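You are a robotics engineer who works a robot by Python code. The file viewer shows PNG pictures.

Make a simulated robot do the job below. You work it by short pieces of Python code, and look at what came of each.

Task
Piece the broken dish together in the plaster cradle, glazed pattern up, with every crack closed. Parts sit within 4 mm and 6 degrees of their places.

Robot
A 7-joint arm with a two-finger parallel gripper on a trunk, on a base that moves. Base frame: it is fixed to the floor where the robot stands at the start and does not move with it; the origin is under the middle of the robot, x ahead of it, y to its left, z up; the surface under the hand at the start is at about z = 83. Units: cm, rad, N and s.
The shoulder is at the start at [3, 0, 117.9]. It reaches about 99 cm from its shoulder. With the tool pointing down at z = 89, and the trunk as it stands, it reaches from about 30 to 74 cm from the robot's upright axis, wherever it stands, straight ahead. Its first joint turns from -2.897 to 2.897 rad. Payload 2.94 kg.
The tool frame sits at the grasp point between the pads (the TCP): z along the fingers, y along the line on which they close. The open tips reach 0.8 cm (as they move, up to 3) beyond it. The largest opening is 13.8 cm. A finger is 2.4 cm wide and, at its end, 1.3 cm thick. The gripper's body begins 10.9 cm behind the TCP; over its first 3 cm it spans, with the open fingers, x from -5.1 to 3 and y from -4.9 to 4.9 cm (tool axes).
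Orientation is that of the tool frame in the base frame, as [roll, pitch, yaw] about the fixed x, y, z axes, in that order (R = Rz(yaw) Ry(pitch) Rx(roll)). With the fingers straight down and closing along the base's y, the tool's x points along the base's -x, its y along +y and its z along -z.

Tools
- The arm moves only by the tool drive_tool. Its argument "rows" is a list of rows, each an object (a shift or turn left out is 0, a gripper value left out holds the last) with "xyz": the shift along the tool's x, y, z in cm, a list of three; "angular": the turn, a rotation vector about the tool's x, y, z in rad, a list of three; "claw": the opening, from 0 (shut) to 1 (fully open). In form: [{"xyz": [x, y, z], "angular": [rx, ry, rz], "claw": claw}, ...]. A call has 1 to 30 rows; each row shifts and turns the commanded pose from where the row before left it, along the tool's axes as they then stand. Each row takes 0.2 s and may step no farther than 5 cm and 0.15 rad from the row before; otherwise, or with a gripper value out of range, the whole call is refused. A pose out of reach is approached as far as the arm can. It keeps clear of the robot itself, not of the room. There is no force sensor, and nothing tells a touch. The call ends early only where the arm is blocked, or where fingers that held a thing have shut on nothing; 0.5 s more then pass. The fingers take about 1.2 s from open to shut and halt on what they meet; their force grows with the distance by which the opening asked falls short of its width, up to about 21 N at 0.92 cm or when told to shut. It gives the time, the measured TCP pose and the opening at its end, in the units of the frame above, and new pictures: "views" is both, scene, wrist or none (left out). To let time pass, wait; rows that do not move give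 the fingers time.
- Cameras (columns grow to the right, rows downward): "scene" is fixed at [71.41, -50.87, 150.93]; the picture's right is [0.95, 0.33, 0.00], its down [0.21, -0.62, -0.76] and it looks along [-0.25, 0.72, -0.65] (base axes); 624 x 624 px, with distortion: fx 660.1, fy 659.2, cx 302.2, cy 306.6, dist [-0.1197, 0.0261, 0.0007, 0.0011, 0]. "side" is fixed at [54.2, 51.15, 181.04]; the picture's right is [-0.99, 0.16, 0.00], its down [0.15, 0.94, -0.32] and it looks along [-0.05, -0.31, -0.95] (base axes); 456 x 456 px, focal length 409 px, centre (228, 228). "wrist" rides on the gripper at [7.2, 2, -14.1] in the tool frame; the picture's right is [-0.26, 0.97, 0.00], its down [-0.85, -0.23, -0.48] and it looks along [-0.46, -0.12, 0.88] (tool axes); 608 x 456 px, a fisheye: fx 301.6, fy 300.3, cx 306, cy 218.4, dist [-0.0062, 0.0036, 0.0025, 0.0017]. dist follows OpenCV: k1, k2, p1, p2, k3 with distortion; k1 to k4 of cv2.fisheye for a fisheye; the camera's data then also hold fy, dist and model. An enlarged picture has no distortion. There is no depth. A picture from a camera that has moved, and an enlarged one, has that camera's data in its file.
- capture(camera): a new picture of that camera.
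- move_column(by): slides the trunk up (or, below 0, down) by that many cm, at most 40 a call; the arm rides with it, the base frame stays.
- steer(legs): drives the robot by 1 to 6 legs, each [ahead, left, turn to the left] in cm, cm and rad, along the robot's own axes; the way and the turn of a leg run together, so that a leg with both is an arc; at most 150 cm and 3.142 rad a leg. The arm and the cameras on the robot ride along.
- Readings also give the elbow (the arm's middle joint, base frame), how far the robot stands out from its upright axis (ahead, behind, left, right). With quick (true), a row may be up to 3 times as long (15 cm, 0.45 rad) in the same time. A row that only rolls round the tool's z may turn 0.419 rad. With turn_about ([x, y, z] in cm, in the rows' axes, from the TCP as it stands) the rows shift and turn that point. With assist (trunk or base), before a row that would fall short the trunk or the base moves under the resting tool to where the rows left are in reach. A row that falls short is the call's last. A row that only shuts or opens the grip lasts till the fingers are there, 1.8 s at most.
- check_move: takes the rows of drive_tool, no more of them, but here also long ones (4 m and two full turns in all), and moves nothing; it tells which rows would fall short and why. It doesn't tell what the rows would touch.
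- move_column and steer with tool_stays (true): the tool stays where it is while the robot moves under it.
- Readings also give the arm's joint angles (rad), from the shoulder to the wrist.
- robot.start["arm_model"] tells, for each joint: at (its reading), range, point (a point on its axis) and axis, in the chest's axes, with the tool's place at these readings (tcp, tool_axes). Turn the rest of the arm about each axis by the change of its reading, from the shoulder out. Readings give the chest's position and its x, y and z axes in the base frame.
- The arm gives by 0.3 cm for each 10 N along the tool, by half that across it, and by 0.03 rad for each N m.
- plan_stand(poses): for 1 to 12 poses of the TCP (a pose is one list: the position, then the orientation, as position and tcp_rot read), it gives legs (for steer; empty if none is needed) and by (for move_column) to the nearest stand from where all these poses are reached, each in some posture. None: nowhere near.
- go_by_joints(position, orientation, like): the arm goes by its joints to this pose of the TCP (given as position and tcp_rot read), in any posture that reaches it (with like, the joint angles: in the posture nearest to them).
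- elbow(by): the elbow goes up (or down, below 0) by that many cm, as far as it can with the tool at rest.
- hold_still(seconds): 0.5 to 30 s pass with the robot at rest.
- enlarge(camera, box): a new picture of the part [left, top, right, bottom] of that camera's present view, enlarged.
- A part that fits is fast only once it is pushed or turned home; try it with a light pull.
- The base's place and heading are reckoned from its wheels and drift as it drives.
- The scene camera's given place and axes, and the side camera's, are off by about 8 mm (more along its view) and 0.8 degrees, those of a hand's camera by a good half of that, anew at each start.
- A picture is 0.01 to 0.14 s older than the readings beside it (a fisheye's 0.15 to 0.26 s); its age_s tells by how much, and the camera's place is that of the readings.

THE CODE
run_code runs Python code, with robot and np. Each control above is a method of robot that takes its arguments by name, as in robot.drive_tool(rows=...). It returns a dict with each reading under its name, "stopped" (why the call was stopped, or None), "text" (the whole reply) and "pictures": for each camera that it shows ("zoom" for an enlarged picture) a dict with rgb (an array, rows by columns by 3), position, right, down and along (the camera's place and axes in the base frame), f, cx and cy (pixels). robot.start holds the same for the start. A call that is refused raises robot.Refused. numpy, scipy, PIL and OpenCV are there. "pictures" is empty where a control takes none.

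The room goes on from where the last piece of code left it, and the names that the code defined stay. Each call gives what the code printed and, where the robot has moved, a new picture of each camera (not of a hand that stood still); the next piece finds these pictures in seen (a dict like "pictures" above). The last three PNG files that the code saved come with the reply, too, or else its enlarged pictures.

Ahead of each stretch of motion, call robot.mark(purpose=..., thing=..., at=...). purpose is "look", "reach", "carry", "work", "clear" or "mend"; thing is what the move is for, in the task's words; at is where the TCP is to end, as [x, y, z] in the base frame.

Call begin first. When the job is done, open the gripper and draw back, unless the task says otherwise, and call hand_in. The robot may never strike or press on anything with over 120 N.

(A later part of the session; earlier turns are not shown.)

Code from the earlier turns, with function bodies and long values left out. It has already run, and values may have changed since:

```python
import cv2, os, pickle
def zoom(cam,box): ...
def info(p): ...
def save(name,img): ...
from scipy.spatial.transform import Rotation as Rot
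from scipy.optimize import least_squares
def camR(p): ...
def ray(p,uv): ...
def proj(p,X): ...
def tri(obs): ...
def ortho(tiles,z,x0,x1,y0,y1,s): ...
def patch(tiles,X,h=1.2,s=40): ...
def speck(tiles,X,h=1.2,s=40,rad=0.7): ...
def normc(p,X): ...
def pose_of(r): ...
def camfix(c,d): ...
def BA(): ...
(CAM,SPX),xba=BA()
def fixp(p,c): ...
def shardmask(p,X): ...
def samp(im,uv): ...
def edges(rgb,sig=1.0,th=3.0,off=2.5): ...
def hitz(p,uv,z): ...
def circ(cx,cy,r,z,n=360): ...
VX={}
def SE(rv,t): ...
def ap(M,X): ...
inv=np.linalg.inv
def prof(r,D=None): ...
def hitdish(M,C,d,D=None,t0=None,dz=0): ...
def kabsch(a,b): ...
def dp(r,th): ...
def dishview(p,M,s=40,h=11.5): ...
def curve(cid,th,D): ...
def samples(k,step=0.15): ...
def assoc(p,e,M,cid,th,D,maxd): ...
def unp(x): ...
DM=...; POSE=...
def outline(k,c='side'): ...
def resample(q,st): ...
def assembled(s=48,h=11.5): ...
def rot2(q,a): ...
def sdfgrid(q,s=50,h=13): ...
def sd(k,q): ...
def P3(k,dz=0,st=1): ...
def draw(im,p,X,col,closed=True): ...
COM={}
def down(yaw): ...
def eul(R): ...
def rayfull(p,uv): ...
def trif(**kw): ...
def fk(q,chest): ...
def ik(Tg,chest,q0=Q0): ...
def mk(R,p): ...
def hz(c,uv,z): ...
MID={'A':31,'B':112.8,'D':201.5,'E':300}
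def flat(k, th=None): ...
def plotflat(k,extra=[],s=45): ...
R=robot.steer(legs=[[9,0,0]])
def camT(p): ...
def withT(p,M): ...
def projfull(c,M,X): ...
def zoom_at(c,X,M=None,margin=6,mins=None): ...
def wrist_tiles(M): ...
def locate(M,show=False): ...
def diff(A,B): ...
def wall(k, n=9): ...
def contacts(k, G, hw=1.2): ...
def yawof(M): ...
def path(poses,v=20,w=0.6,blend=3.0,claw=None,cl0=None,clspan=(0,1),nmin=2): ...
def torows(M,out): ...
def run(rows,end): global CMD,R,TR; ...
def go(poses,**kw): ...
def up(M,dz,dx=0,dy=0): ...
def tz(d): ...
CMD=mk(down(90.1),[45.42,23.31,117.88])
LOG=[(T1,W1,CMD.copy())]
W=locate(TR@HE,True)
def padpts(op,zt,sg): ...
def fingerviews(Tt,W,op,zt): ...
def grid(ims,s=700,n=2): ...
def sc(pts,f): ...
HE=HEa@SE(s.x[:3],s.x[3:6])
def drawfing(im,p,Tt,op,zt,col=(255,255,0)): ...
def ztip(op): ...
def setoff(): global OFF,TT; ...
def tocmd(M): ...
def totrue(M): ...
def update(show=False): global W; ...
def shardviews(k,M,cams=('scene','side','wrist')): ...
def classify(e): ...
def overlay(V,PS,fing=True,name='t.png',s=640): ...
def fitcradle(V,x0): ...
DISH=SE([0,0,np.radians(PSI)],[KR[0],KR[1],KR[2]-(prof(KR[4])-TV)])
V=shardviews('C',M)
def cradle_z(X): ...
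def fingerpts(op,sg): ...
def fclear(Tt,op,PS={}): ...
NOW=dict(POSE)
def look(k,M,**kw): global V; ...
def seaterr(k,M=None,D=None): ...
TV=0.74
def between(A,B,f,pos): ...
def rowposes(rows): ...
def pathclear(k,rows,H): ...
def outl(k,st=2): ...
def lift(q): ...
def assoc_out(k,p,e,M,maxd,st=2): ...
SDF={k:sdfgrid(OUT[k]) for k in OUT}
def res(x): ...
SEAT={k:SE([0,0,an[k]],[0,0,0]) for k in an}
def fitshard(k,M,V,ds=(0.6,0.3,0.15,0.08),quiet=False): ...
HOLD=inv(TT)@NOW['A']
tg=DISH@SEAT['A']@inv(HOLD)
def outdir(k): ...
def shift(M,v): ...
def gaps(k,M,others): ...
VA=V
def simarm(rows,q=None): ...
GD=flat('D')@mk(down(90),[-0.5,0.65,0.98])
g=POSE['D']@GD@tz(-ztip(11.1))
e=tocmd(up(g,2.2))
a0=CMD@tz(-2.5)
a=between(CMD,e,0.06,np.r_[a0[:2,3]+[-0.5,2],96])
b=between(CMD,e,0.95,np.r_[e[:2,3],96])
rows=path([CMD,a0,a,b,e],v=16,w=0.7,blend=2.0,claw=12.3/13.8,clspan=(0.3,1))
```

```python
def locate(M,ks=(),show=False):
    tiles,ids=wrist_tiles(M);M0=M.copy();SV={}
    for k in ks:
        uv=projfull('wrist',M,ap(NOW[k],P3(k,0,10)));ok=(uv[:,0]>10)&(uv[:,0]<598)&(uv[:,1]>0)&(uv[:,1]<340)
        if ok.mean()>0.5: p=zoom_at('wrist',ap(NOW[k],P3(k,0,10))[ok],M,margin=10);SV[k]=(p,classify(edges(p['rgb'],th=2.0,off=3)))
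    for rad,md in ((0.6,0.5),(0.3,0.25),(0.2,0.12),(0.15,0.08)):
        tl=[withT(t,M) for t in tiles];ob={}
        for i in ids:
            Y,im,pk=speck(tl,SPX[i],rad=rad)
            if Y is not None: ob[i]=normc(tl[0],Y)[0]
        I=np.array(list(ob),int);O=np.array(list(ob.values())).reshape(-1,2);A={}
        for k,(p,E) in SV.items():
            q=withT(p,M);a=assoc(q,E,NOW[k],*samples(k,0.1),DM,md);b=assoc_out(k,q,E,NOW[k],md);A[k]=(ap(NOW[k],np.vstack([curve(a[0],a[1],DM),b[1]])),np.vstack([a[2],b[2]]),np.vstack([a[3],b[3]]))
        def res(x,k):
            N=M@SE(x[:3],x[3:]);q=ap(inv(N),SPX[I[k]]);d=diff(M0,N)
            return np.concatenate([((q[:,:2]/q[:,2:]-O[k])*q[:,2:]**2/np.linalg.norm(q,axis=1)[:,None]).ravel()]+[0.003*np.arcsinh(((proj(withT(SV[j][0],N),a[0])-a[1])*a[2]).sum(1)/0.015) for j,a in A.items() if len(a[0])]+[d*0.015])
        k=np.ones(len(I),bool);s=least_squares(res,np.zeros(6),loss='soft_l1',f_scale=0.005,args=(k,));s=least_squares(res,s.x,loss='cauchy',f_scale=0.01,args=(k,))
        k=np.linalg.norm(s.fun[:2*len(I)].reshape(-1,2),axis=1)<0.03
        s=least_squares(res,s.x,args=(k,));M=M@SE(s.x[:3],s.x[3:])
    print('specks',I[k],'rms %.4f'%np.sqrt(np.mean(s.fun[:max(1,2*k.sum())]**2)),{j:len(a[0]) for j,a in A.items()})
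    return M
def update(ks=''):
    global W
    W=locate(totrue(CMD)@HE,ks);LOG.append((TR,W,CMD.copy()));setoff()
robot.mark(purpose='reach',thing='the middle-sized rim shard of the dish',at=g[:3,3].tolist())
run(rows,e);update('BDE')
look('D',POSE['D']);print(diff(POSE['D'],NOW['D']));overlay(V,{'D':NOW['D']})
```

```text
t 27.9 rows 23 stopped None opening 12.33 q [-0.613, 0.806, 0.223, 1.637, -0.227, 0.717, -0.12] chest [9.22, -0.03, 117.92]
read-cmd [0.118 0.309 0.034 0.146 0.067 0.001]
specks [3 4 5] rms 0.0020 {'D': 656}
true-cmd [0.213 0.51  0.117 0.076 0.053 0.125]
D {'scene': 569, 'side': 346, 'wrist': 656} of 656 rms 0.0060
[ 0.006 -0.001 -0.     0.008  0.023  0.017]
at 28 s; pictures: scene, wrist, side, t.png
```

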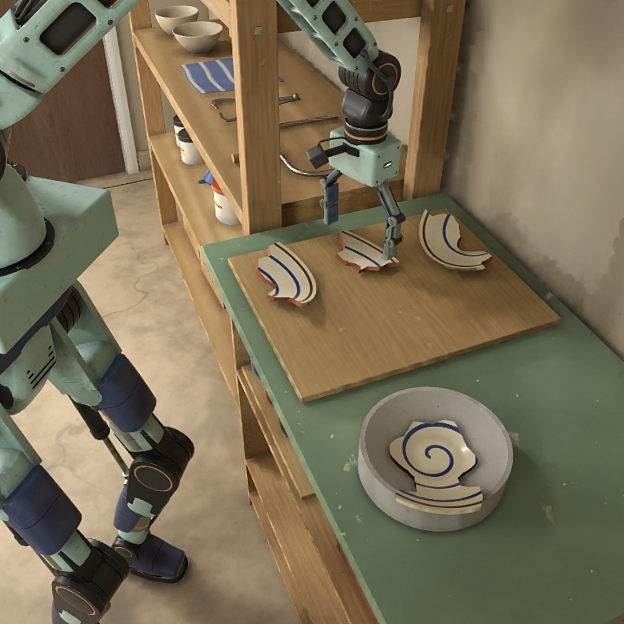

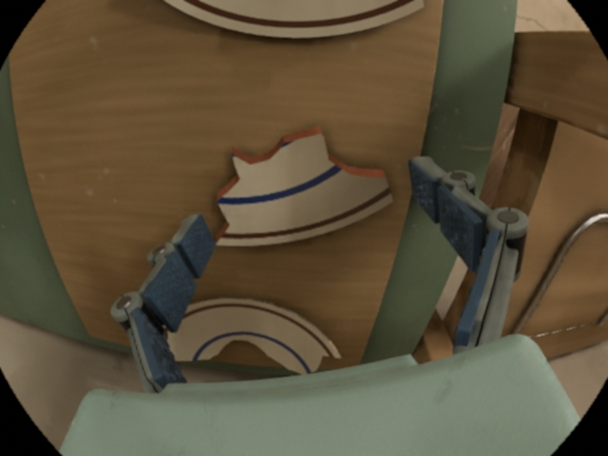

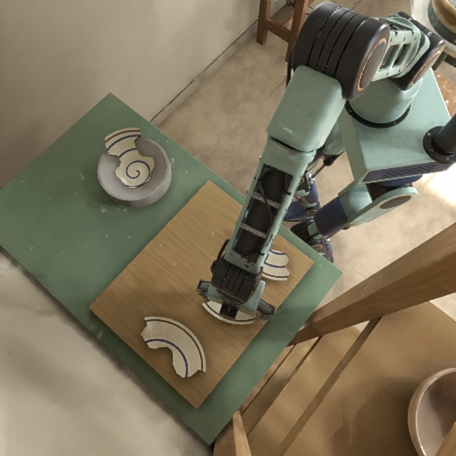

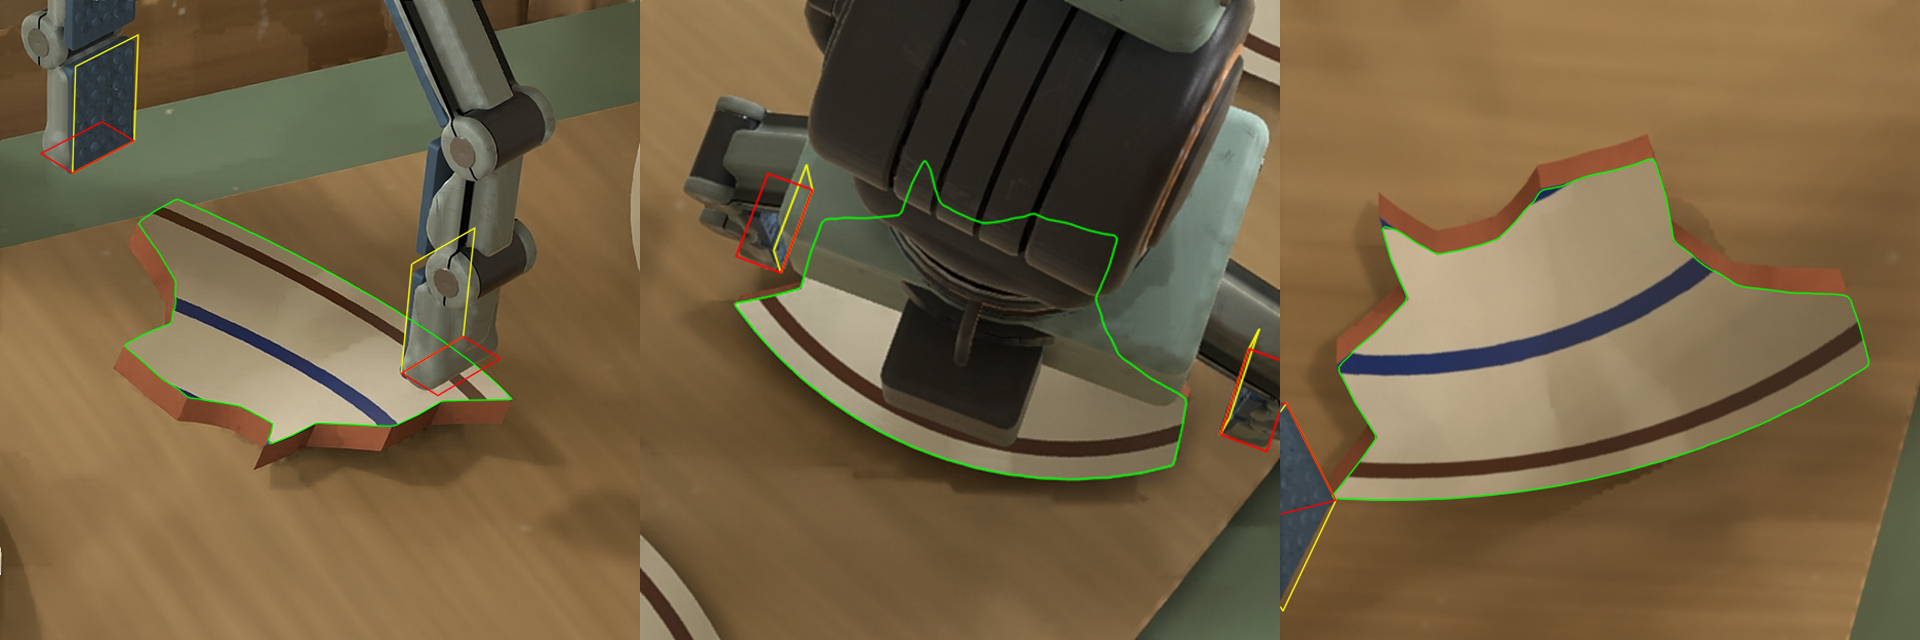

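```python
OFF=np.array([0.2,0.35,0.07,0,0,0.15])
go([tocmd(g)],v=5);update('DE');print(diff(g,TT));print(contacts('D',inv(POSE['D'])@TT@tz(ztip(11.1))))
```

```text
t 29.4 rows 5 stopped None opening 12.33 q [-0.613, 0.841, 0.213, 1.648, -0.236, 0.67, -0.119] chest [9.22, -0.03, 117.92]
read-cmd [ 0.     0.097  0.226  0.299 -0.021 -0.044]
specks [3 4] rms 0.0014 {'D': 655}
true-cmd [ 0.131  0.37   0.038  0.295 -0.024  0.158]
[-0.069  0.02  -0.032  0.295 -0.024  0.008]
[[-5.66 -0.97  0.73 -0.61 -0.  ]
 [ 5.56 -1.2  -0.97 -0.54 -0.2 ]]
at 29 s; pictures: scene, wrist, side, 213_zoom.png, 214_zoom.png, 215_zoom.png
```

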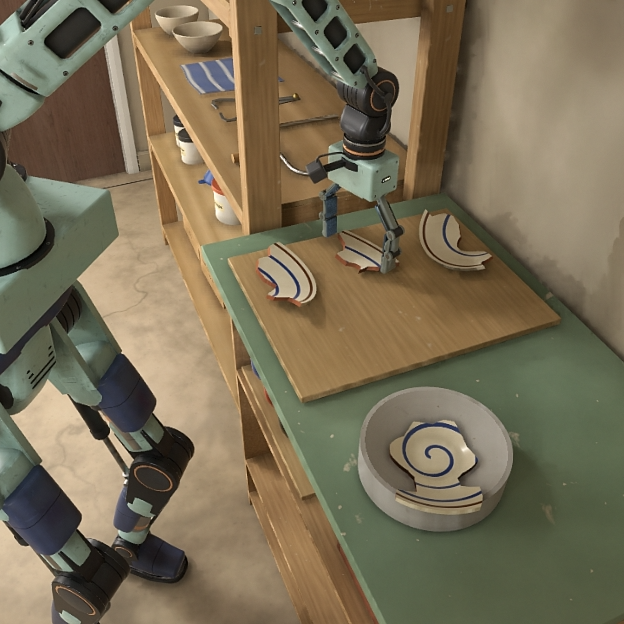

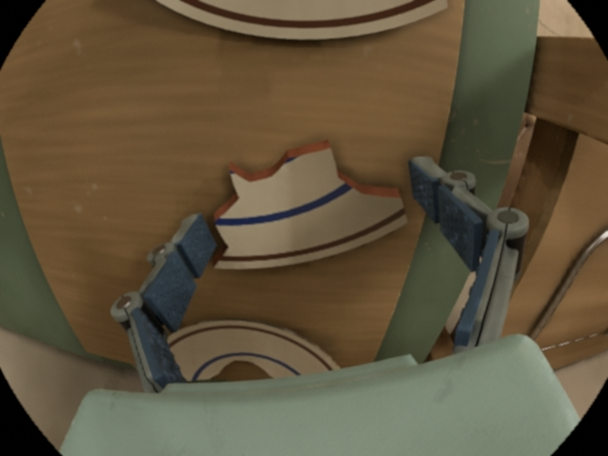

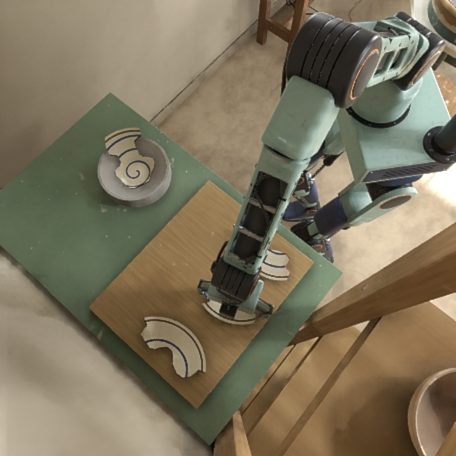

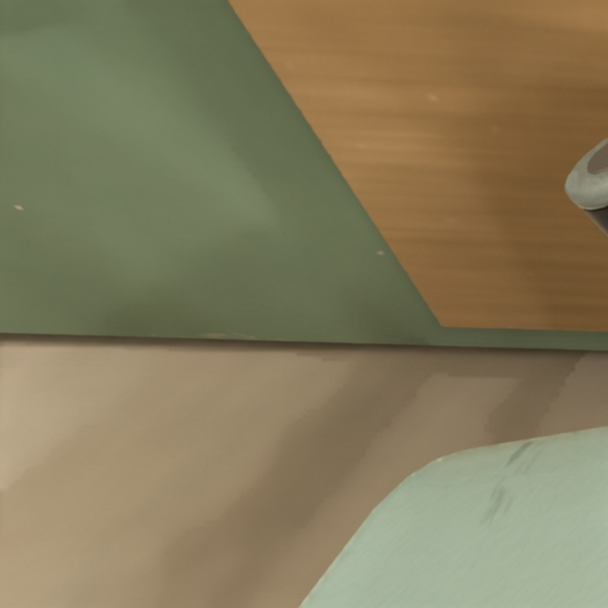

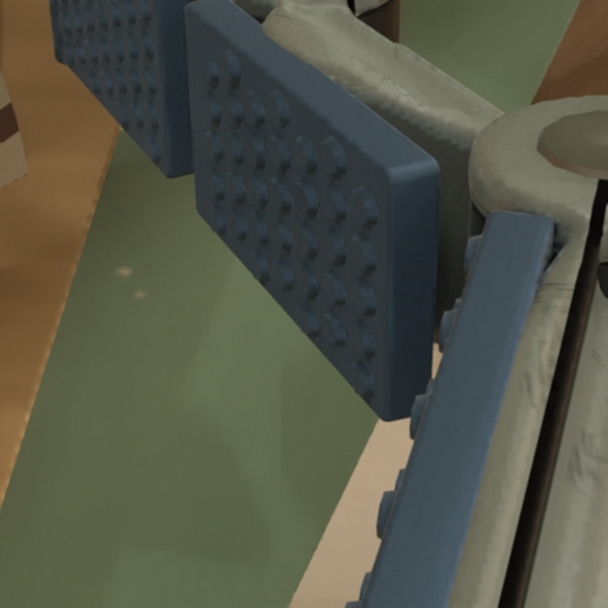

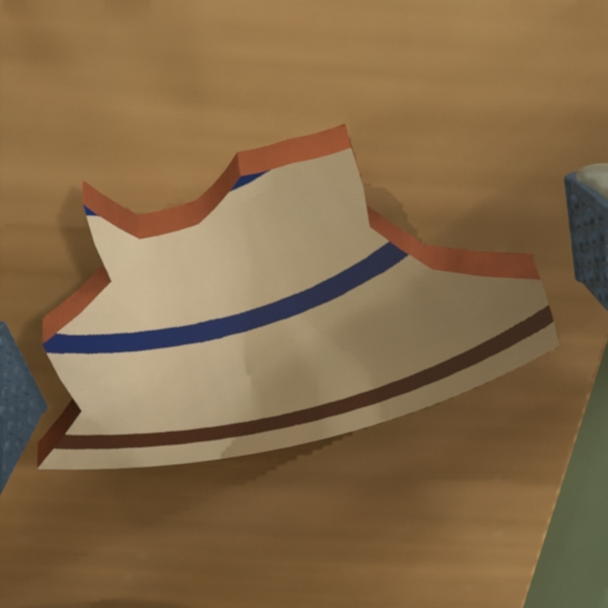

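```python
run([{'claw':10.1/13.8}],CMD)
look('D',POSE['D']);print(diff(POSE['D'],NOW['D']));overlay(V,{'D':NOW['D']});HOLD=inv(TT)@NOW['D'];print(contacts('D',inv(HOLD)@tz(ztip(R['opening']))))
tg=DISH@SEAT['D']@inv(HOLD);print(fclear(tg,R['opening']),fclear(tg,R['opening']+0.6))
```

```text
t 30.7 rows 1 stopped None opening 11.08 q [-0.623, 0.841, 0.208, 1.648, -0.239, 0.675, -0.11] chest [9.21, -0.03, 117.92]
read-cmd [-0.09   0.047  0.236 -0.069 -0.21   0.011]
D {'scene': 505, 'side': 350, 'wrist': 646} of 656 rms 0.0298
[-0.144 -0.004 -0.061  0.593 -0.138 -0.138]
[[-5.55 -0.89  0.81 -0.61 -0.  ]
 [ 5.66 -1.19 -0.92 -0.66 -0.25]]
{-1: {'K': -0.59}, 1: {'K': -0.61}} {-1: {'K': -0.41}, 1: {'K': -0.44}}
at 31 s; pictures: scene, wrist, side, t.png
```

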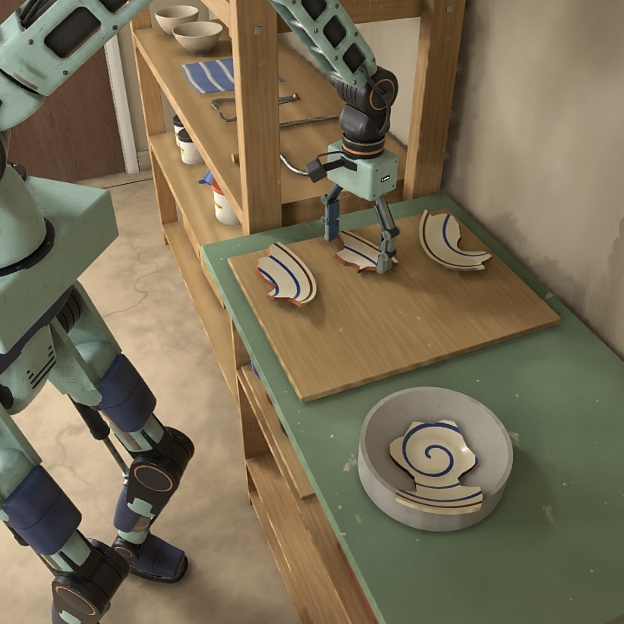

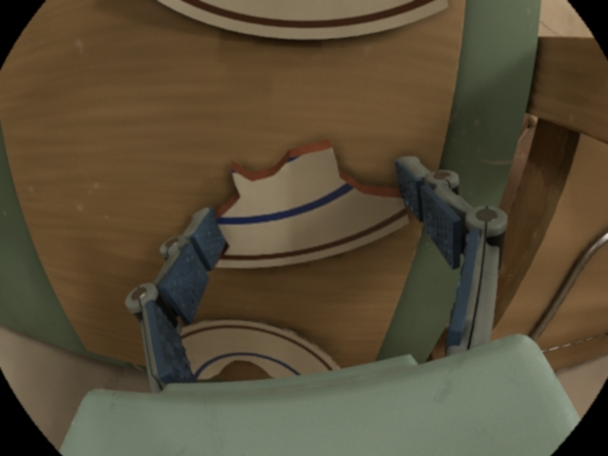

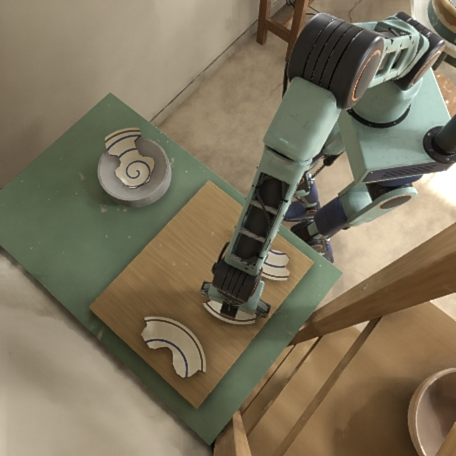

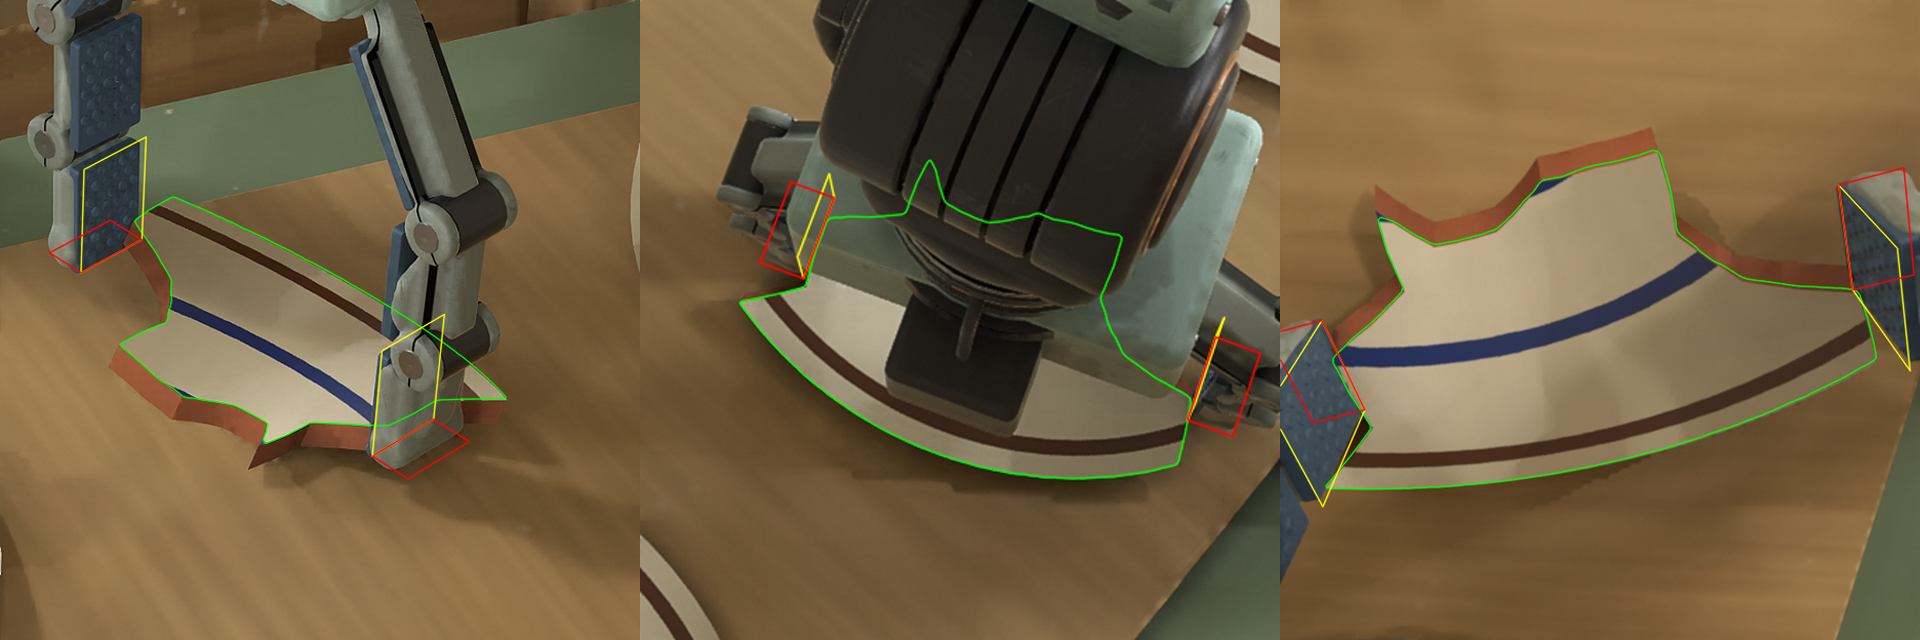

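```python
def lookfixed(k,M): NOW[k]=fitshard(k,M,shardviews(k,M,('scene','side')));return NOW[k]
lookfixed('D',NOW['D']);update('D');HOLD=inv(TT)@NOW['D']
tg=DISH@SEAT['D']@inv(HOLD)
robot.mark(purpose='carry',thing='the middle-sized rim shard of the dish',at=up(tg,0.5)[:3,3].tolist())
go([up(CMD,1.5)],v=6)
def inhand(k):
    Wn=totrue(CMD)@HE;M=totrue(CMD)@HOLD;p=zoom_at('wrist',ap(M,P3(k,0,10)),Wn,margin=10);N=fitshard(k,M,{'wrist':p});H=inv(totrue(CMD))@N
    print('in-hand change',(ap(H,COM[k])-ap(HOLD,COM[k])).round(3),diff(HOLD,H)[3:]);return H
H=inhand('D')
```

```text
D {'scene': 506, 'side': 353} of 656 rms 0.0065
specks [] rms 0.0031 {'D': 646}
true-cmd [ 0.061  0.336  0.059 -0.171 -0.169  0.189]
t 31.8 rows 4 stopped None opening 11.08 q [-0.616, 0.812, 0.215, 1.653, -0.234, 0.7, -0.115] chest [9.22, -0.03, 117.92]
read-cmd [-0.09   0.027  0.196 -0.169 -0.154  0.011]
D {'wrist': 644} of 656 rms 0.0054
in-hand change [-0.002  0.001  0.001] [-0.035 -0.036 -0.02 ]
at 32 s; pictures: scene, wrist, side, 225_zoom.png, 226_zoom.png, 228_zoom.png
```

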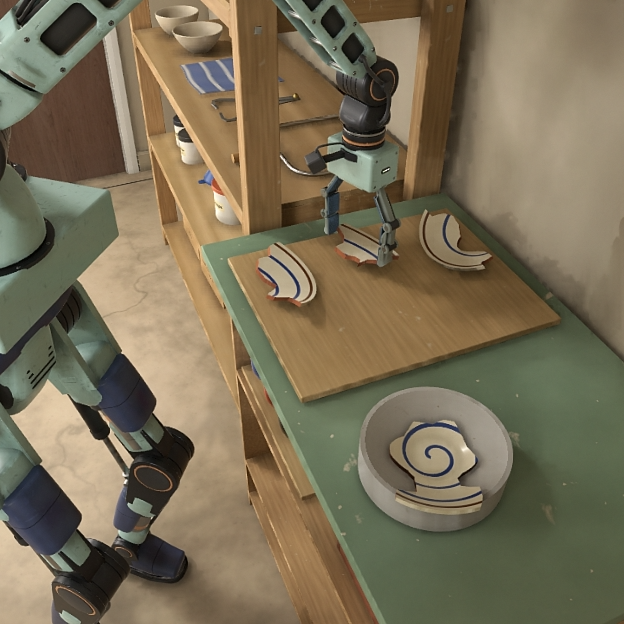

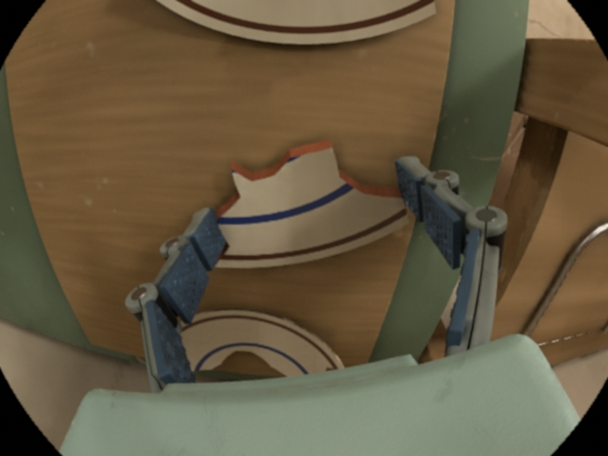

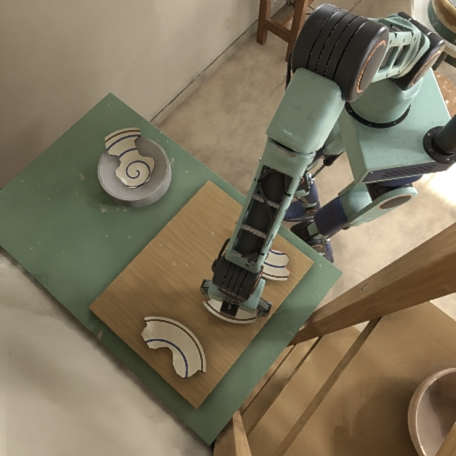

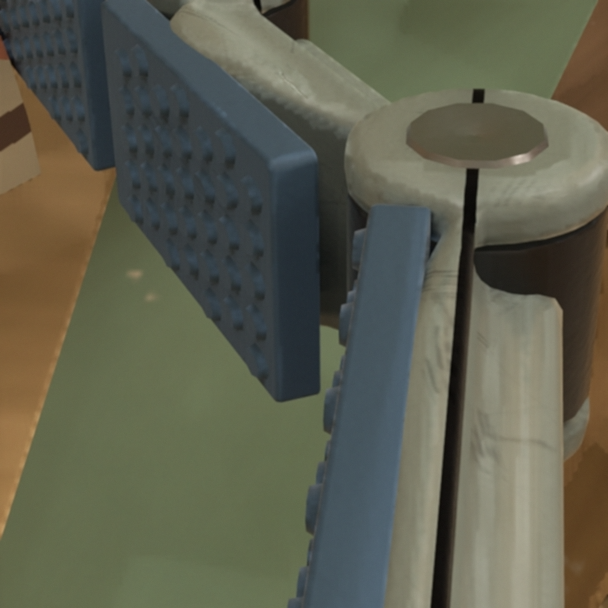

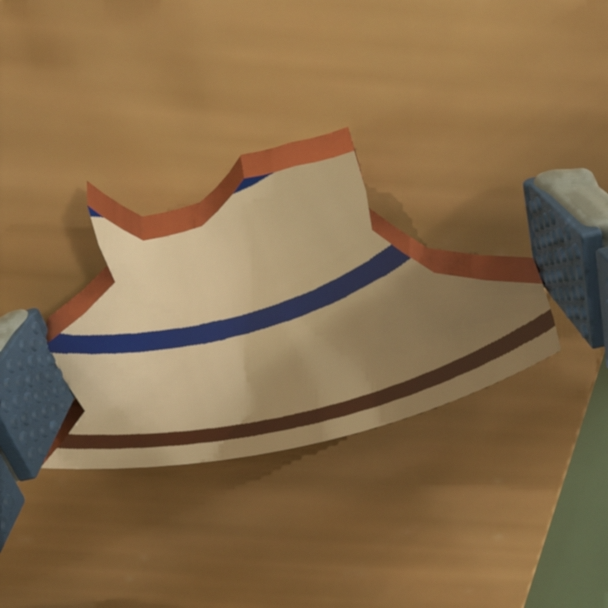

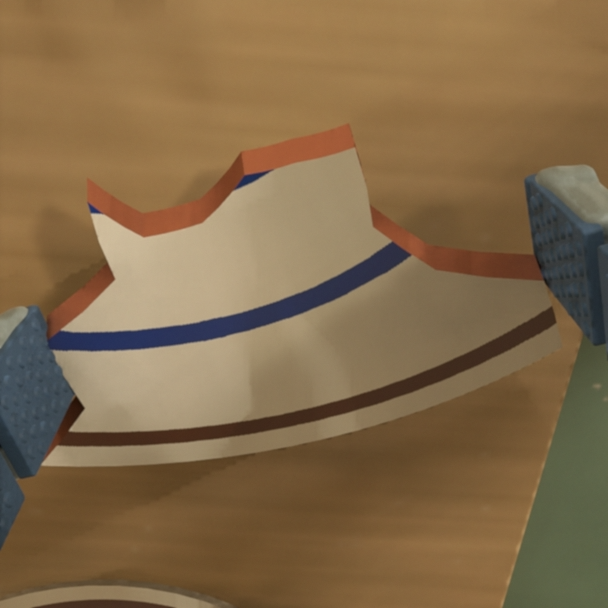

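```python
HOLD=H
for k in 'AC': lookfixed(k,NOW[k]);seaterr(k)
dy=np.mean([diff(DISH@SEAT[k],NOW[k])[5] for k in 'AC']);DISH[:3,:3]=Rot.from_rotvec([0,0,np.radians(dy)]).as_matrix()@DISH[:3,:3]
tg=DISH@SEAT['D']@inv(HOLD);OFF=np.array([0.28,0.2,0,0,0.05,0.15])
e=tocmd(up(tg,1.6));a=between(CMD,e,0.1,np.r_[CMD[:2,3]+[1.5,-2.5],93]);b=between(CMD,e,1,np.r_[e[:2,3],95.8])
rows=path([CMD,a,b,e],v=15,w=0.5,blend=2.5);cl=pathclear('D',rows,HOLD);print(cl);ck=robot.check_move(rows=rows)['text'];print(ck,(tg@HE)[:3,3])
assert cl.min()>0.5 and 'every row' in ck
run(rows,e);update('C')
M=TT@HOLD;look('D',M);print('slip',diff(M,NOW['D']));HOLD=inv(TT)@NOW['D'];seaterr('D',up(NOW['D'],-1.6));overlay(V,{k:NOW[k] for k in 'DC'})
tg=DISH@SEAT['D']@inv(HOLD);print(fclear(tg,R['opening']),fclear(tg,R['opening']+0.6))
```

```text
A {'scene': 553, 'side': 597} of 646 rms 0.0071
A com off (out,ccw,up) [-0.14  0.06 -0.04] turn [ 0.16 -0.01  0.44] max point 0.19
C {'scene': 538, 'side': 533} of 627 rms 0.0154
C com off (out,ccw,up) [-0.01  0.01 -0.04] turn [ 0.2  -0.11  0.18] max point 0.06
[2.  3.5 5.3 6.  6.1 6.2 6.4 6.5 6.6 6.8 6.9 7.1 3.7 4.2 4.9 3.4 1.6 0.9]
every row is in reach [68.36  -8.132 97.841]
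t 35.9 rows 18 stopped None opening 11.08 q [0.595, 1.084, 0.737, 1.412, -0.141, 0.929, -1.73] chest [9.22, -0.03, 117.92]
read-cmd [ 0.031 -0.058  0.132 -0.007  0.166 -0.221]
specks [ 0  4  7  8  9 10 12 15 16 17 18 19] rms 0.0041 {'C': 538}
true-cmd [ 0.178  0.138 -0.026  0.074  0.088 -0.216]
D {'scene': 111, 'side': 605, 'wrist': 640} of 656 rms 0.0102
slip [ 0.004 -0.022  0.015 -0.103  0.011  0.023]
D com off (out,ccw,up) [-0.07  0.1   0.02] turn [-0.13  0.02 -0.32] max point 0.15
{-1: {'K': -0.5}, 1: {'K': -0.69}} {-1: {'K': -0.37}, 1: {'K': -0.51}}
at 36 s; pictures: scene, wrist, side, t.png
```

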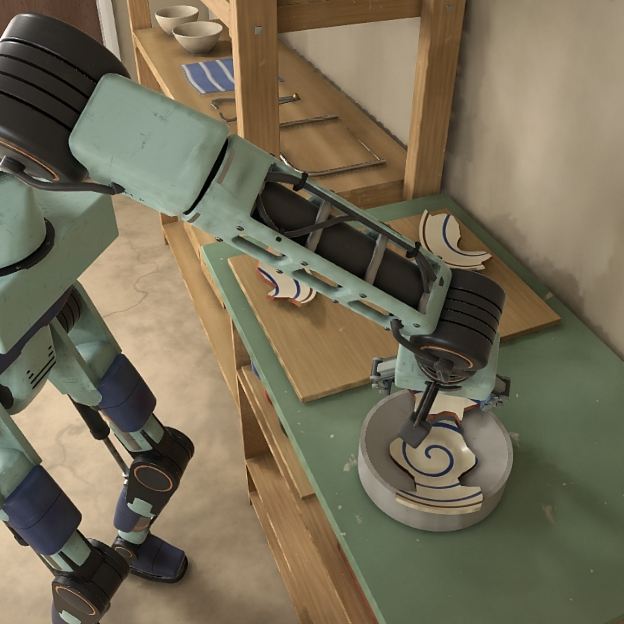

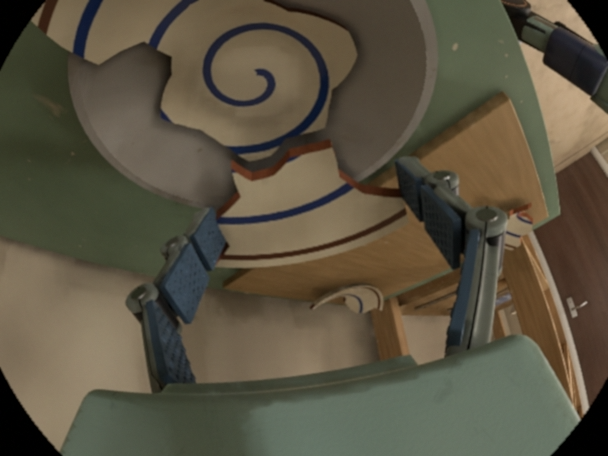

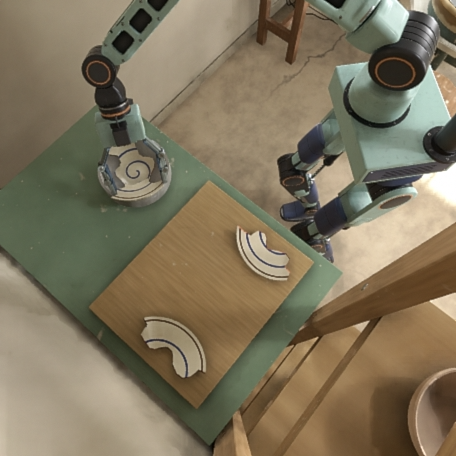

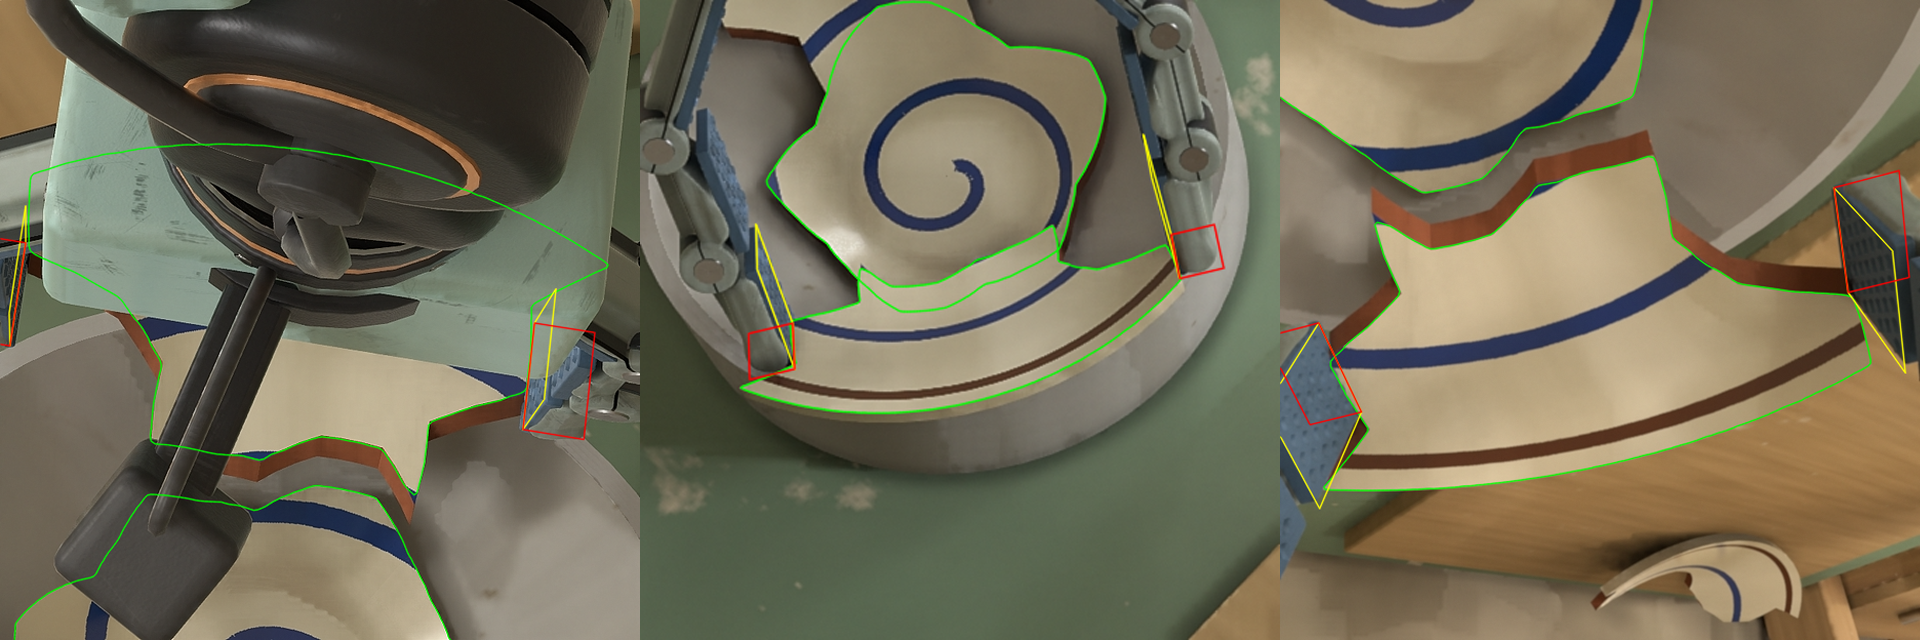

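```python
e=tocmd(shift(up(tg,0.56),0.08*outdir('D')));go([e],v=4);update('C')
look('D',TT@HOLD);seaterr('D',up(NOW['D'],-0.56));print(gaps('D',NOW['D'],'C'),fclear(TT,R['opening']));overlay(V,{k:NOW[k] for k in 'DC'})
```

```text
t 36.9 rows 4 stopped None opening 11.08 q [0.583, 1.107, 0.73, 1.393, -0.148, 0.932, -1.737] chest [9.19, -0.03, 117.93]
read-cmd [ 0.1   -0.024  0.122 -0.004  0.416  0.012]
specks [ 2  4  7  8  9 10 12 15 16 17 18 19] rms 0.0045 {'C': 554}
true-cmd [ 0.166  0.178  0.103 -0.11   0.409  0.037]
D {'scene': 106, 'side': 580, 'wrist': 640} of 656 rms 0.0079
D com off (out,ccw,up) [0.18 0.02 0.02] turn [0.42 0.04 0.03] max point 0.19
{'C': 0.08} {-1: {'K': 0.1}, 1: {'K': 0.04}}
at 37 s; pictures: scene, wrist, side, t.png
```

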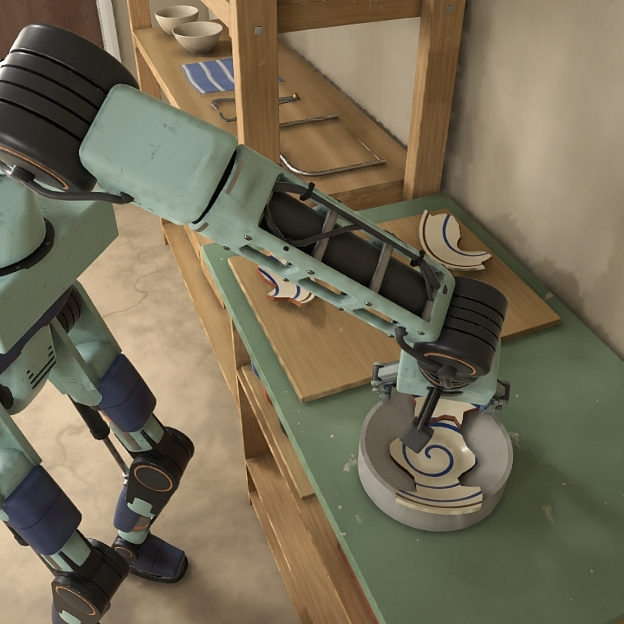

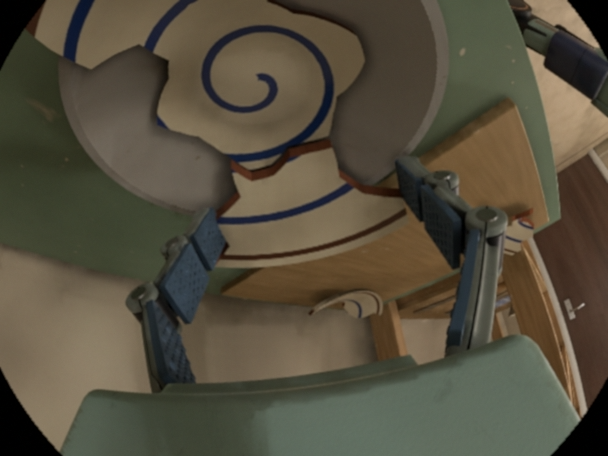

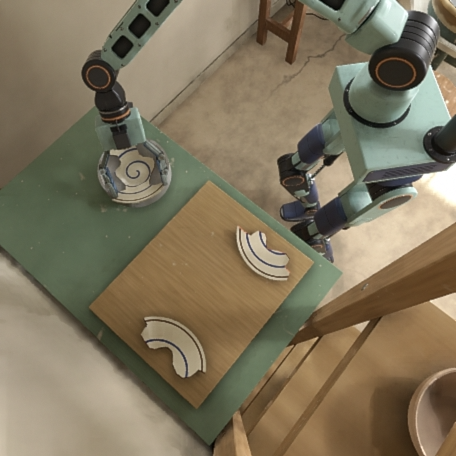

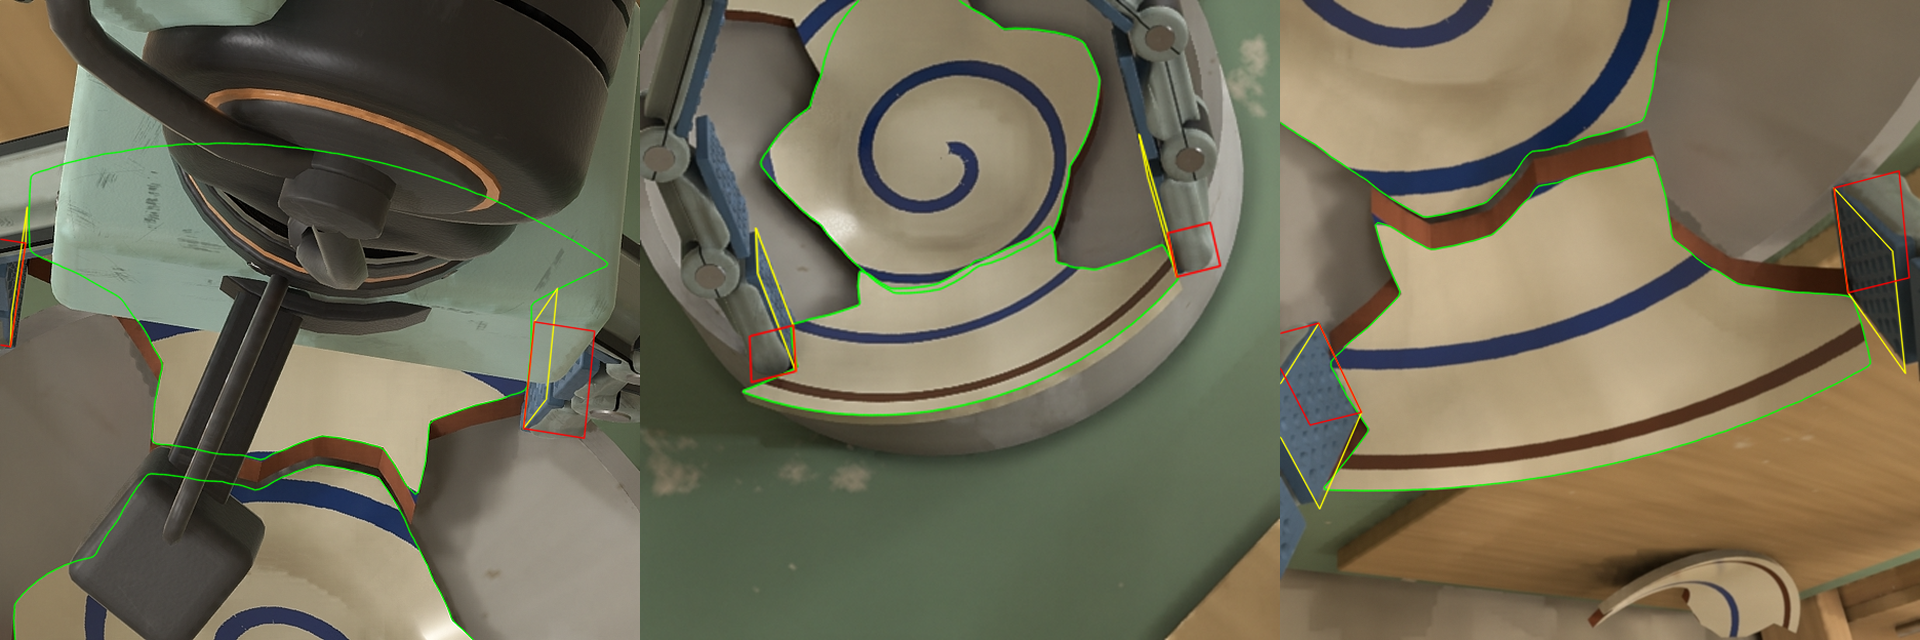

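```python
e=up(CMD,-0.12)
robot.mark(purpose='clear',thing='the middle-sized rim shard of the dish',at=e[:3,3].tolist())
run(torows(CMD,[e])+[{'claw':11.9/13.8}],e);update('C')
look('D',DISH@SEAT['D']);seaterr('D');VA=V;look('C',NOW['C']);seaterr('C');print(gaps('D',NOW['D'],'C'));overlay(VA,{k:NOW[k] for k in 'DC'})
```

```text
t 37.6 rows 2 stopped None opening 11.93 q [0.586, 1.11, 0.731, 1.398, -0.148, 0.92, -1.742] chest [9.2, -0.03, 117.92]
read-cmd [-0.07  -0.124  0.002  0.145  0.137 -0.107]
specks [ 0  2  4  7  8  9 10 12 15 16 17 18 19] rms 0.0068 {'C': 477}
true-cmd [ 0.165  0.209 -0.029  0.173  0.022  0.004]
D {'scene': 18, 'side': 19, 'wrist': 4} of 656 rms 0.0272
D com off (out,ccw,up) [-0.02 -0.15 -0.16] turn [-2.95  3.83  3.83] max point 0.70
C {'scene': 432, 'side': 436, 'wrist': 480} of 627 rms 0.0171
C com off (out,ccw,up) [-0.02  0.   -0.04] turn [ 0.07 -0.15 -0.19] max point 0.06
{'C': -0.28}
at 38 s; pictures: scene, wrist, side, t.png
```

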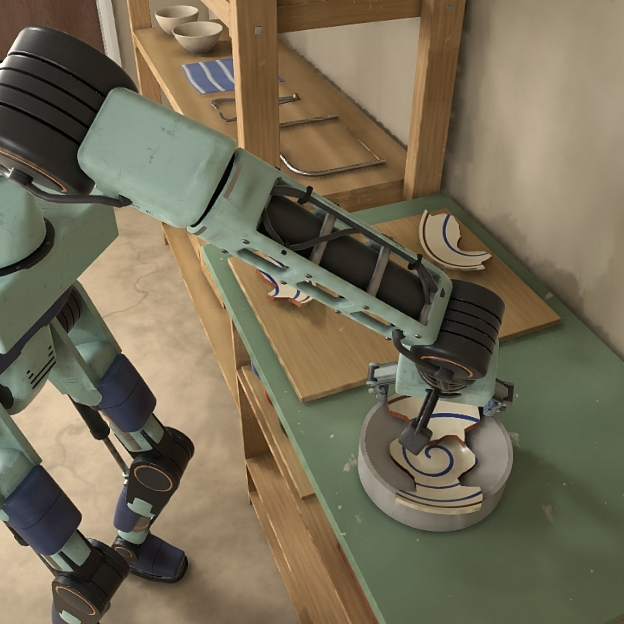

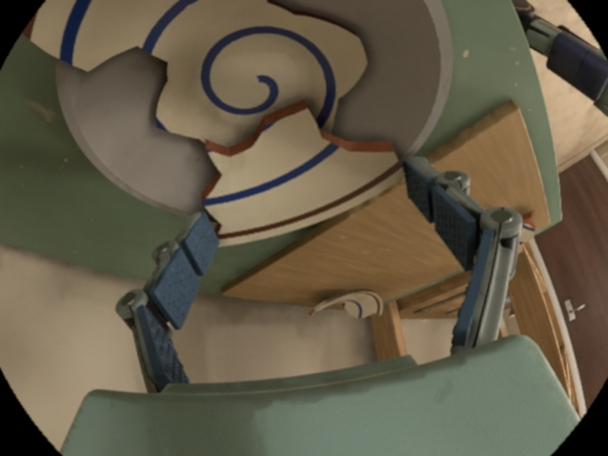

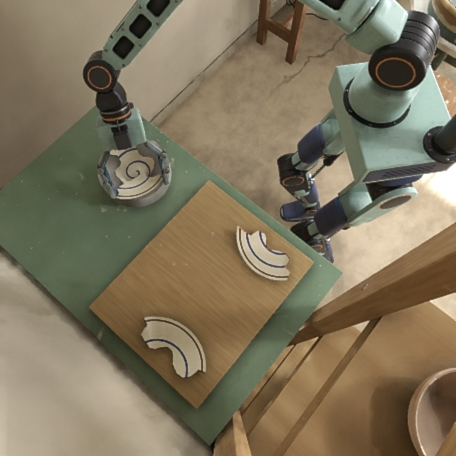

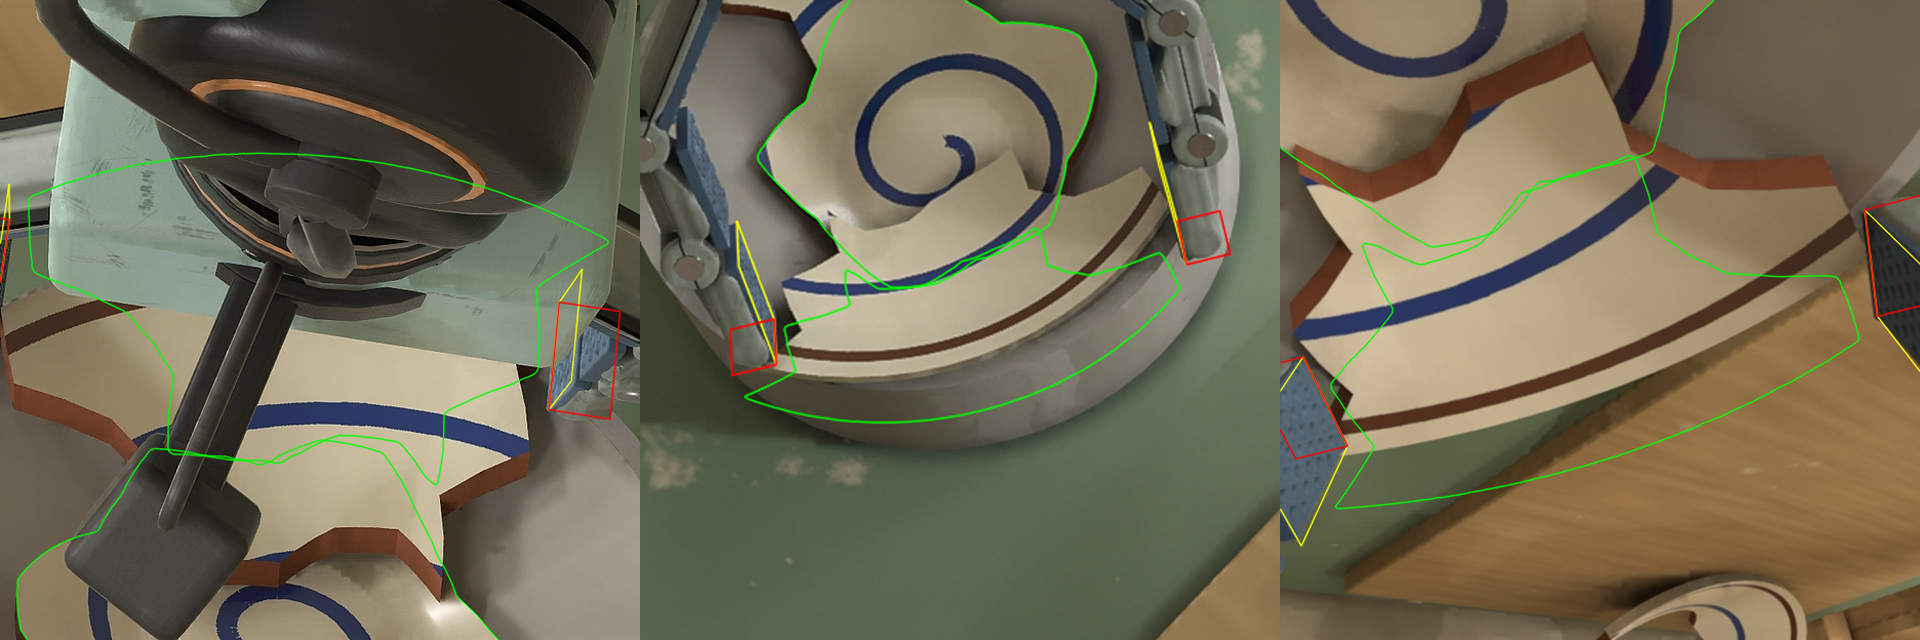

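```python
VD=ap(inv(POSE['D']),VX['D'])
sidep=sc([(371,151),(388,189),(504,168),(527,198),(142,283)],456/640);wp=sc([(311,61),(349,151),(555,185),(578,237),(10,325)],608/640)
o=[tri([(VA['side'],a),(VA['wrist'],b)]) for a,b in zip(sidep,wp)];print(o)
M=kabsch(VD[[5,6,8,9,2]],np.array([x for x,_ in o]))
look('D',M);seaterr('D');overlay(V,{k:NOW[k] for k in 'DC'})
def under(k,st=6):
    yy,xx=np.nonzero(SDF[k][::st,::st]<0);q=np.c_[xx,yy]*st/50-13;return np.vstack([lift(q)-[0,0,TV],P3(k,-TV)])
def support(k,M,others='C'):
    U=under(k);X=ap(M,U);Fl=ap(inv(flat(k)),U);d=X[:,2]-cradle_z(X);o={'K':d}
    for j in others:
        Y=ap(inv(NOW[j]),X);o[j]=np.where(sd(j,Y)<0,Y[:,2]-prof(np.hypot(Y[:,0],Y[:,1])),9)
    return Fl,o
Fl,o=support('D',NOW['D'])
im=plotflat('D');d=np.minimum(o['K'],o['C'])
for p,x,c in zip(Fl,d,o['C']<9):
    v=int(np.clip(x/0.5,0,1)*255);cv2.circle(im,(int((p[0]+9)*45),int((10-p[1])*45)),2,(255,v,v) if c else (v,v,255),-1)
for sg in (-1,1):
    op=R['opening']+0.1;X=ap(inv(NOW['D']@flat('D'))@TT,[[1.2,sg*op/2,ztip(op)],[-1.2,sg*op/2,ztip(op)],[-1.2,sg*(op/2+1.3),ztip(op)],[1.2,sg*(op/2+1.3),ztip(op)]]);print(X)
    cv2.polylines(im,[np.c_[(X[:,0]+9)*45,(10-X[:,1])*45].astype(np.int32)],True,(0,160,0))
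for j in o: i=o[j].argmin();print(j,o[j][i],Fl[i])
save('t2.png',np.hstack([im,cv2.resize(zoom('side',[92,132,176,216])['rgb'],(900,900),interpolation=cv2.INTER_CUBIC)]))
```

```text
[(array([67.788,  1.168, 86.561]), array([0.04, 0.04])), (array([67.327,  2.807, 87.119]), array([0.06, 0.06])), (array([63.739,  3.31 , 88.335]), array([0.13, 0.13])), (array([63.166,  4.552, 88.623]), array([0.16, 0.16])), (array([74.675,  5.122, 87.897]), array([0.05, 0.05]))]
D {'scene': 40, 'side': 647, 'wrist': 585} of 656 rms 0.0162
D com off (out,ccw,up) [-2.13  0.09  0.69] turn [ 1.79 10.78  9.48] max point 3.05
[[-0.18  -5.425  1.086]
 [ 2.147 -5.797  1.543]
 [ 1.935 -7.079  1.578]
 [-0.392 -6.707  1.121]]
[[1.781 6.439 0.762]
 [4.108 6.067 1.219]
 [4.32  7.35  1.184]
 [1.993 7.722 0.727]]
K 0.14863394381112016 [3.488 1.329 0.031]
C 0.2125453251904803 [-0.791 -1.97   0.144]
at 38 s; pictures: t.png, t2.png
```

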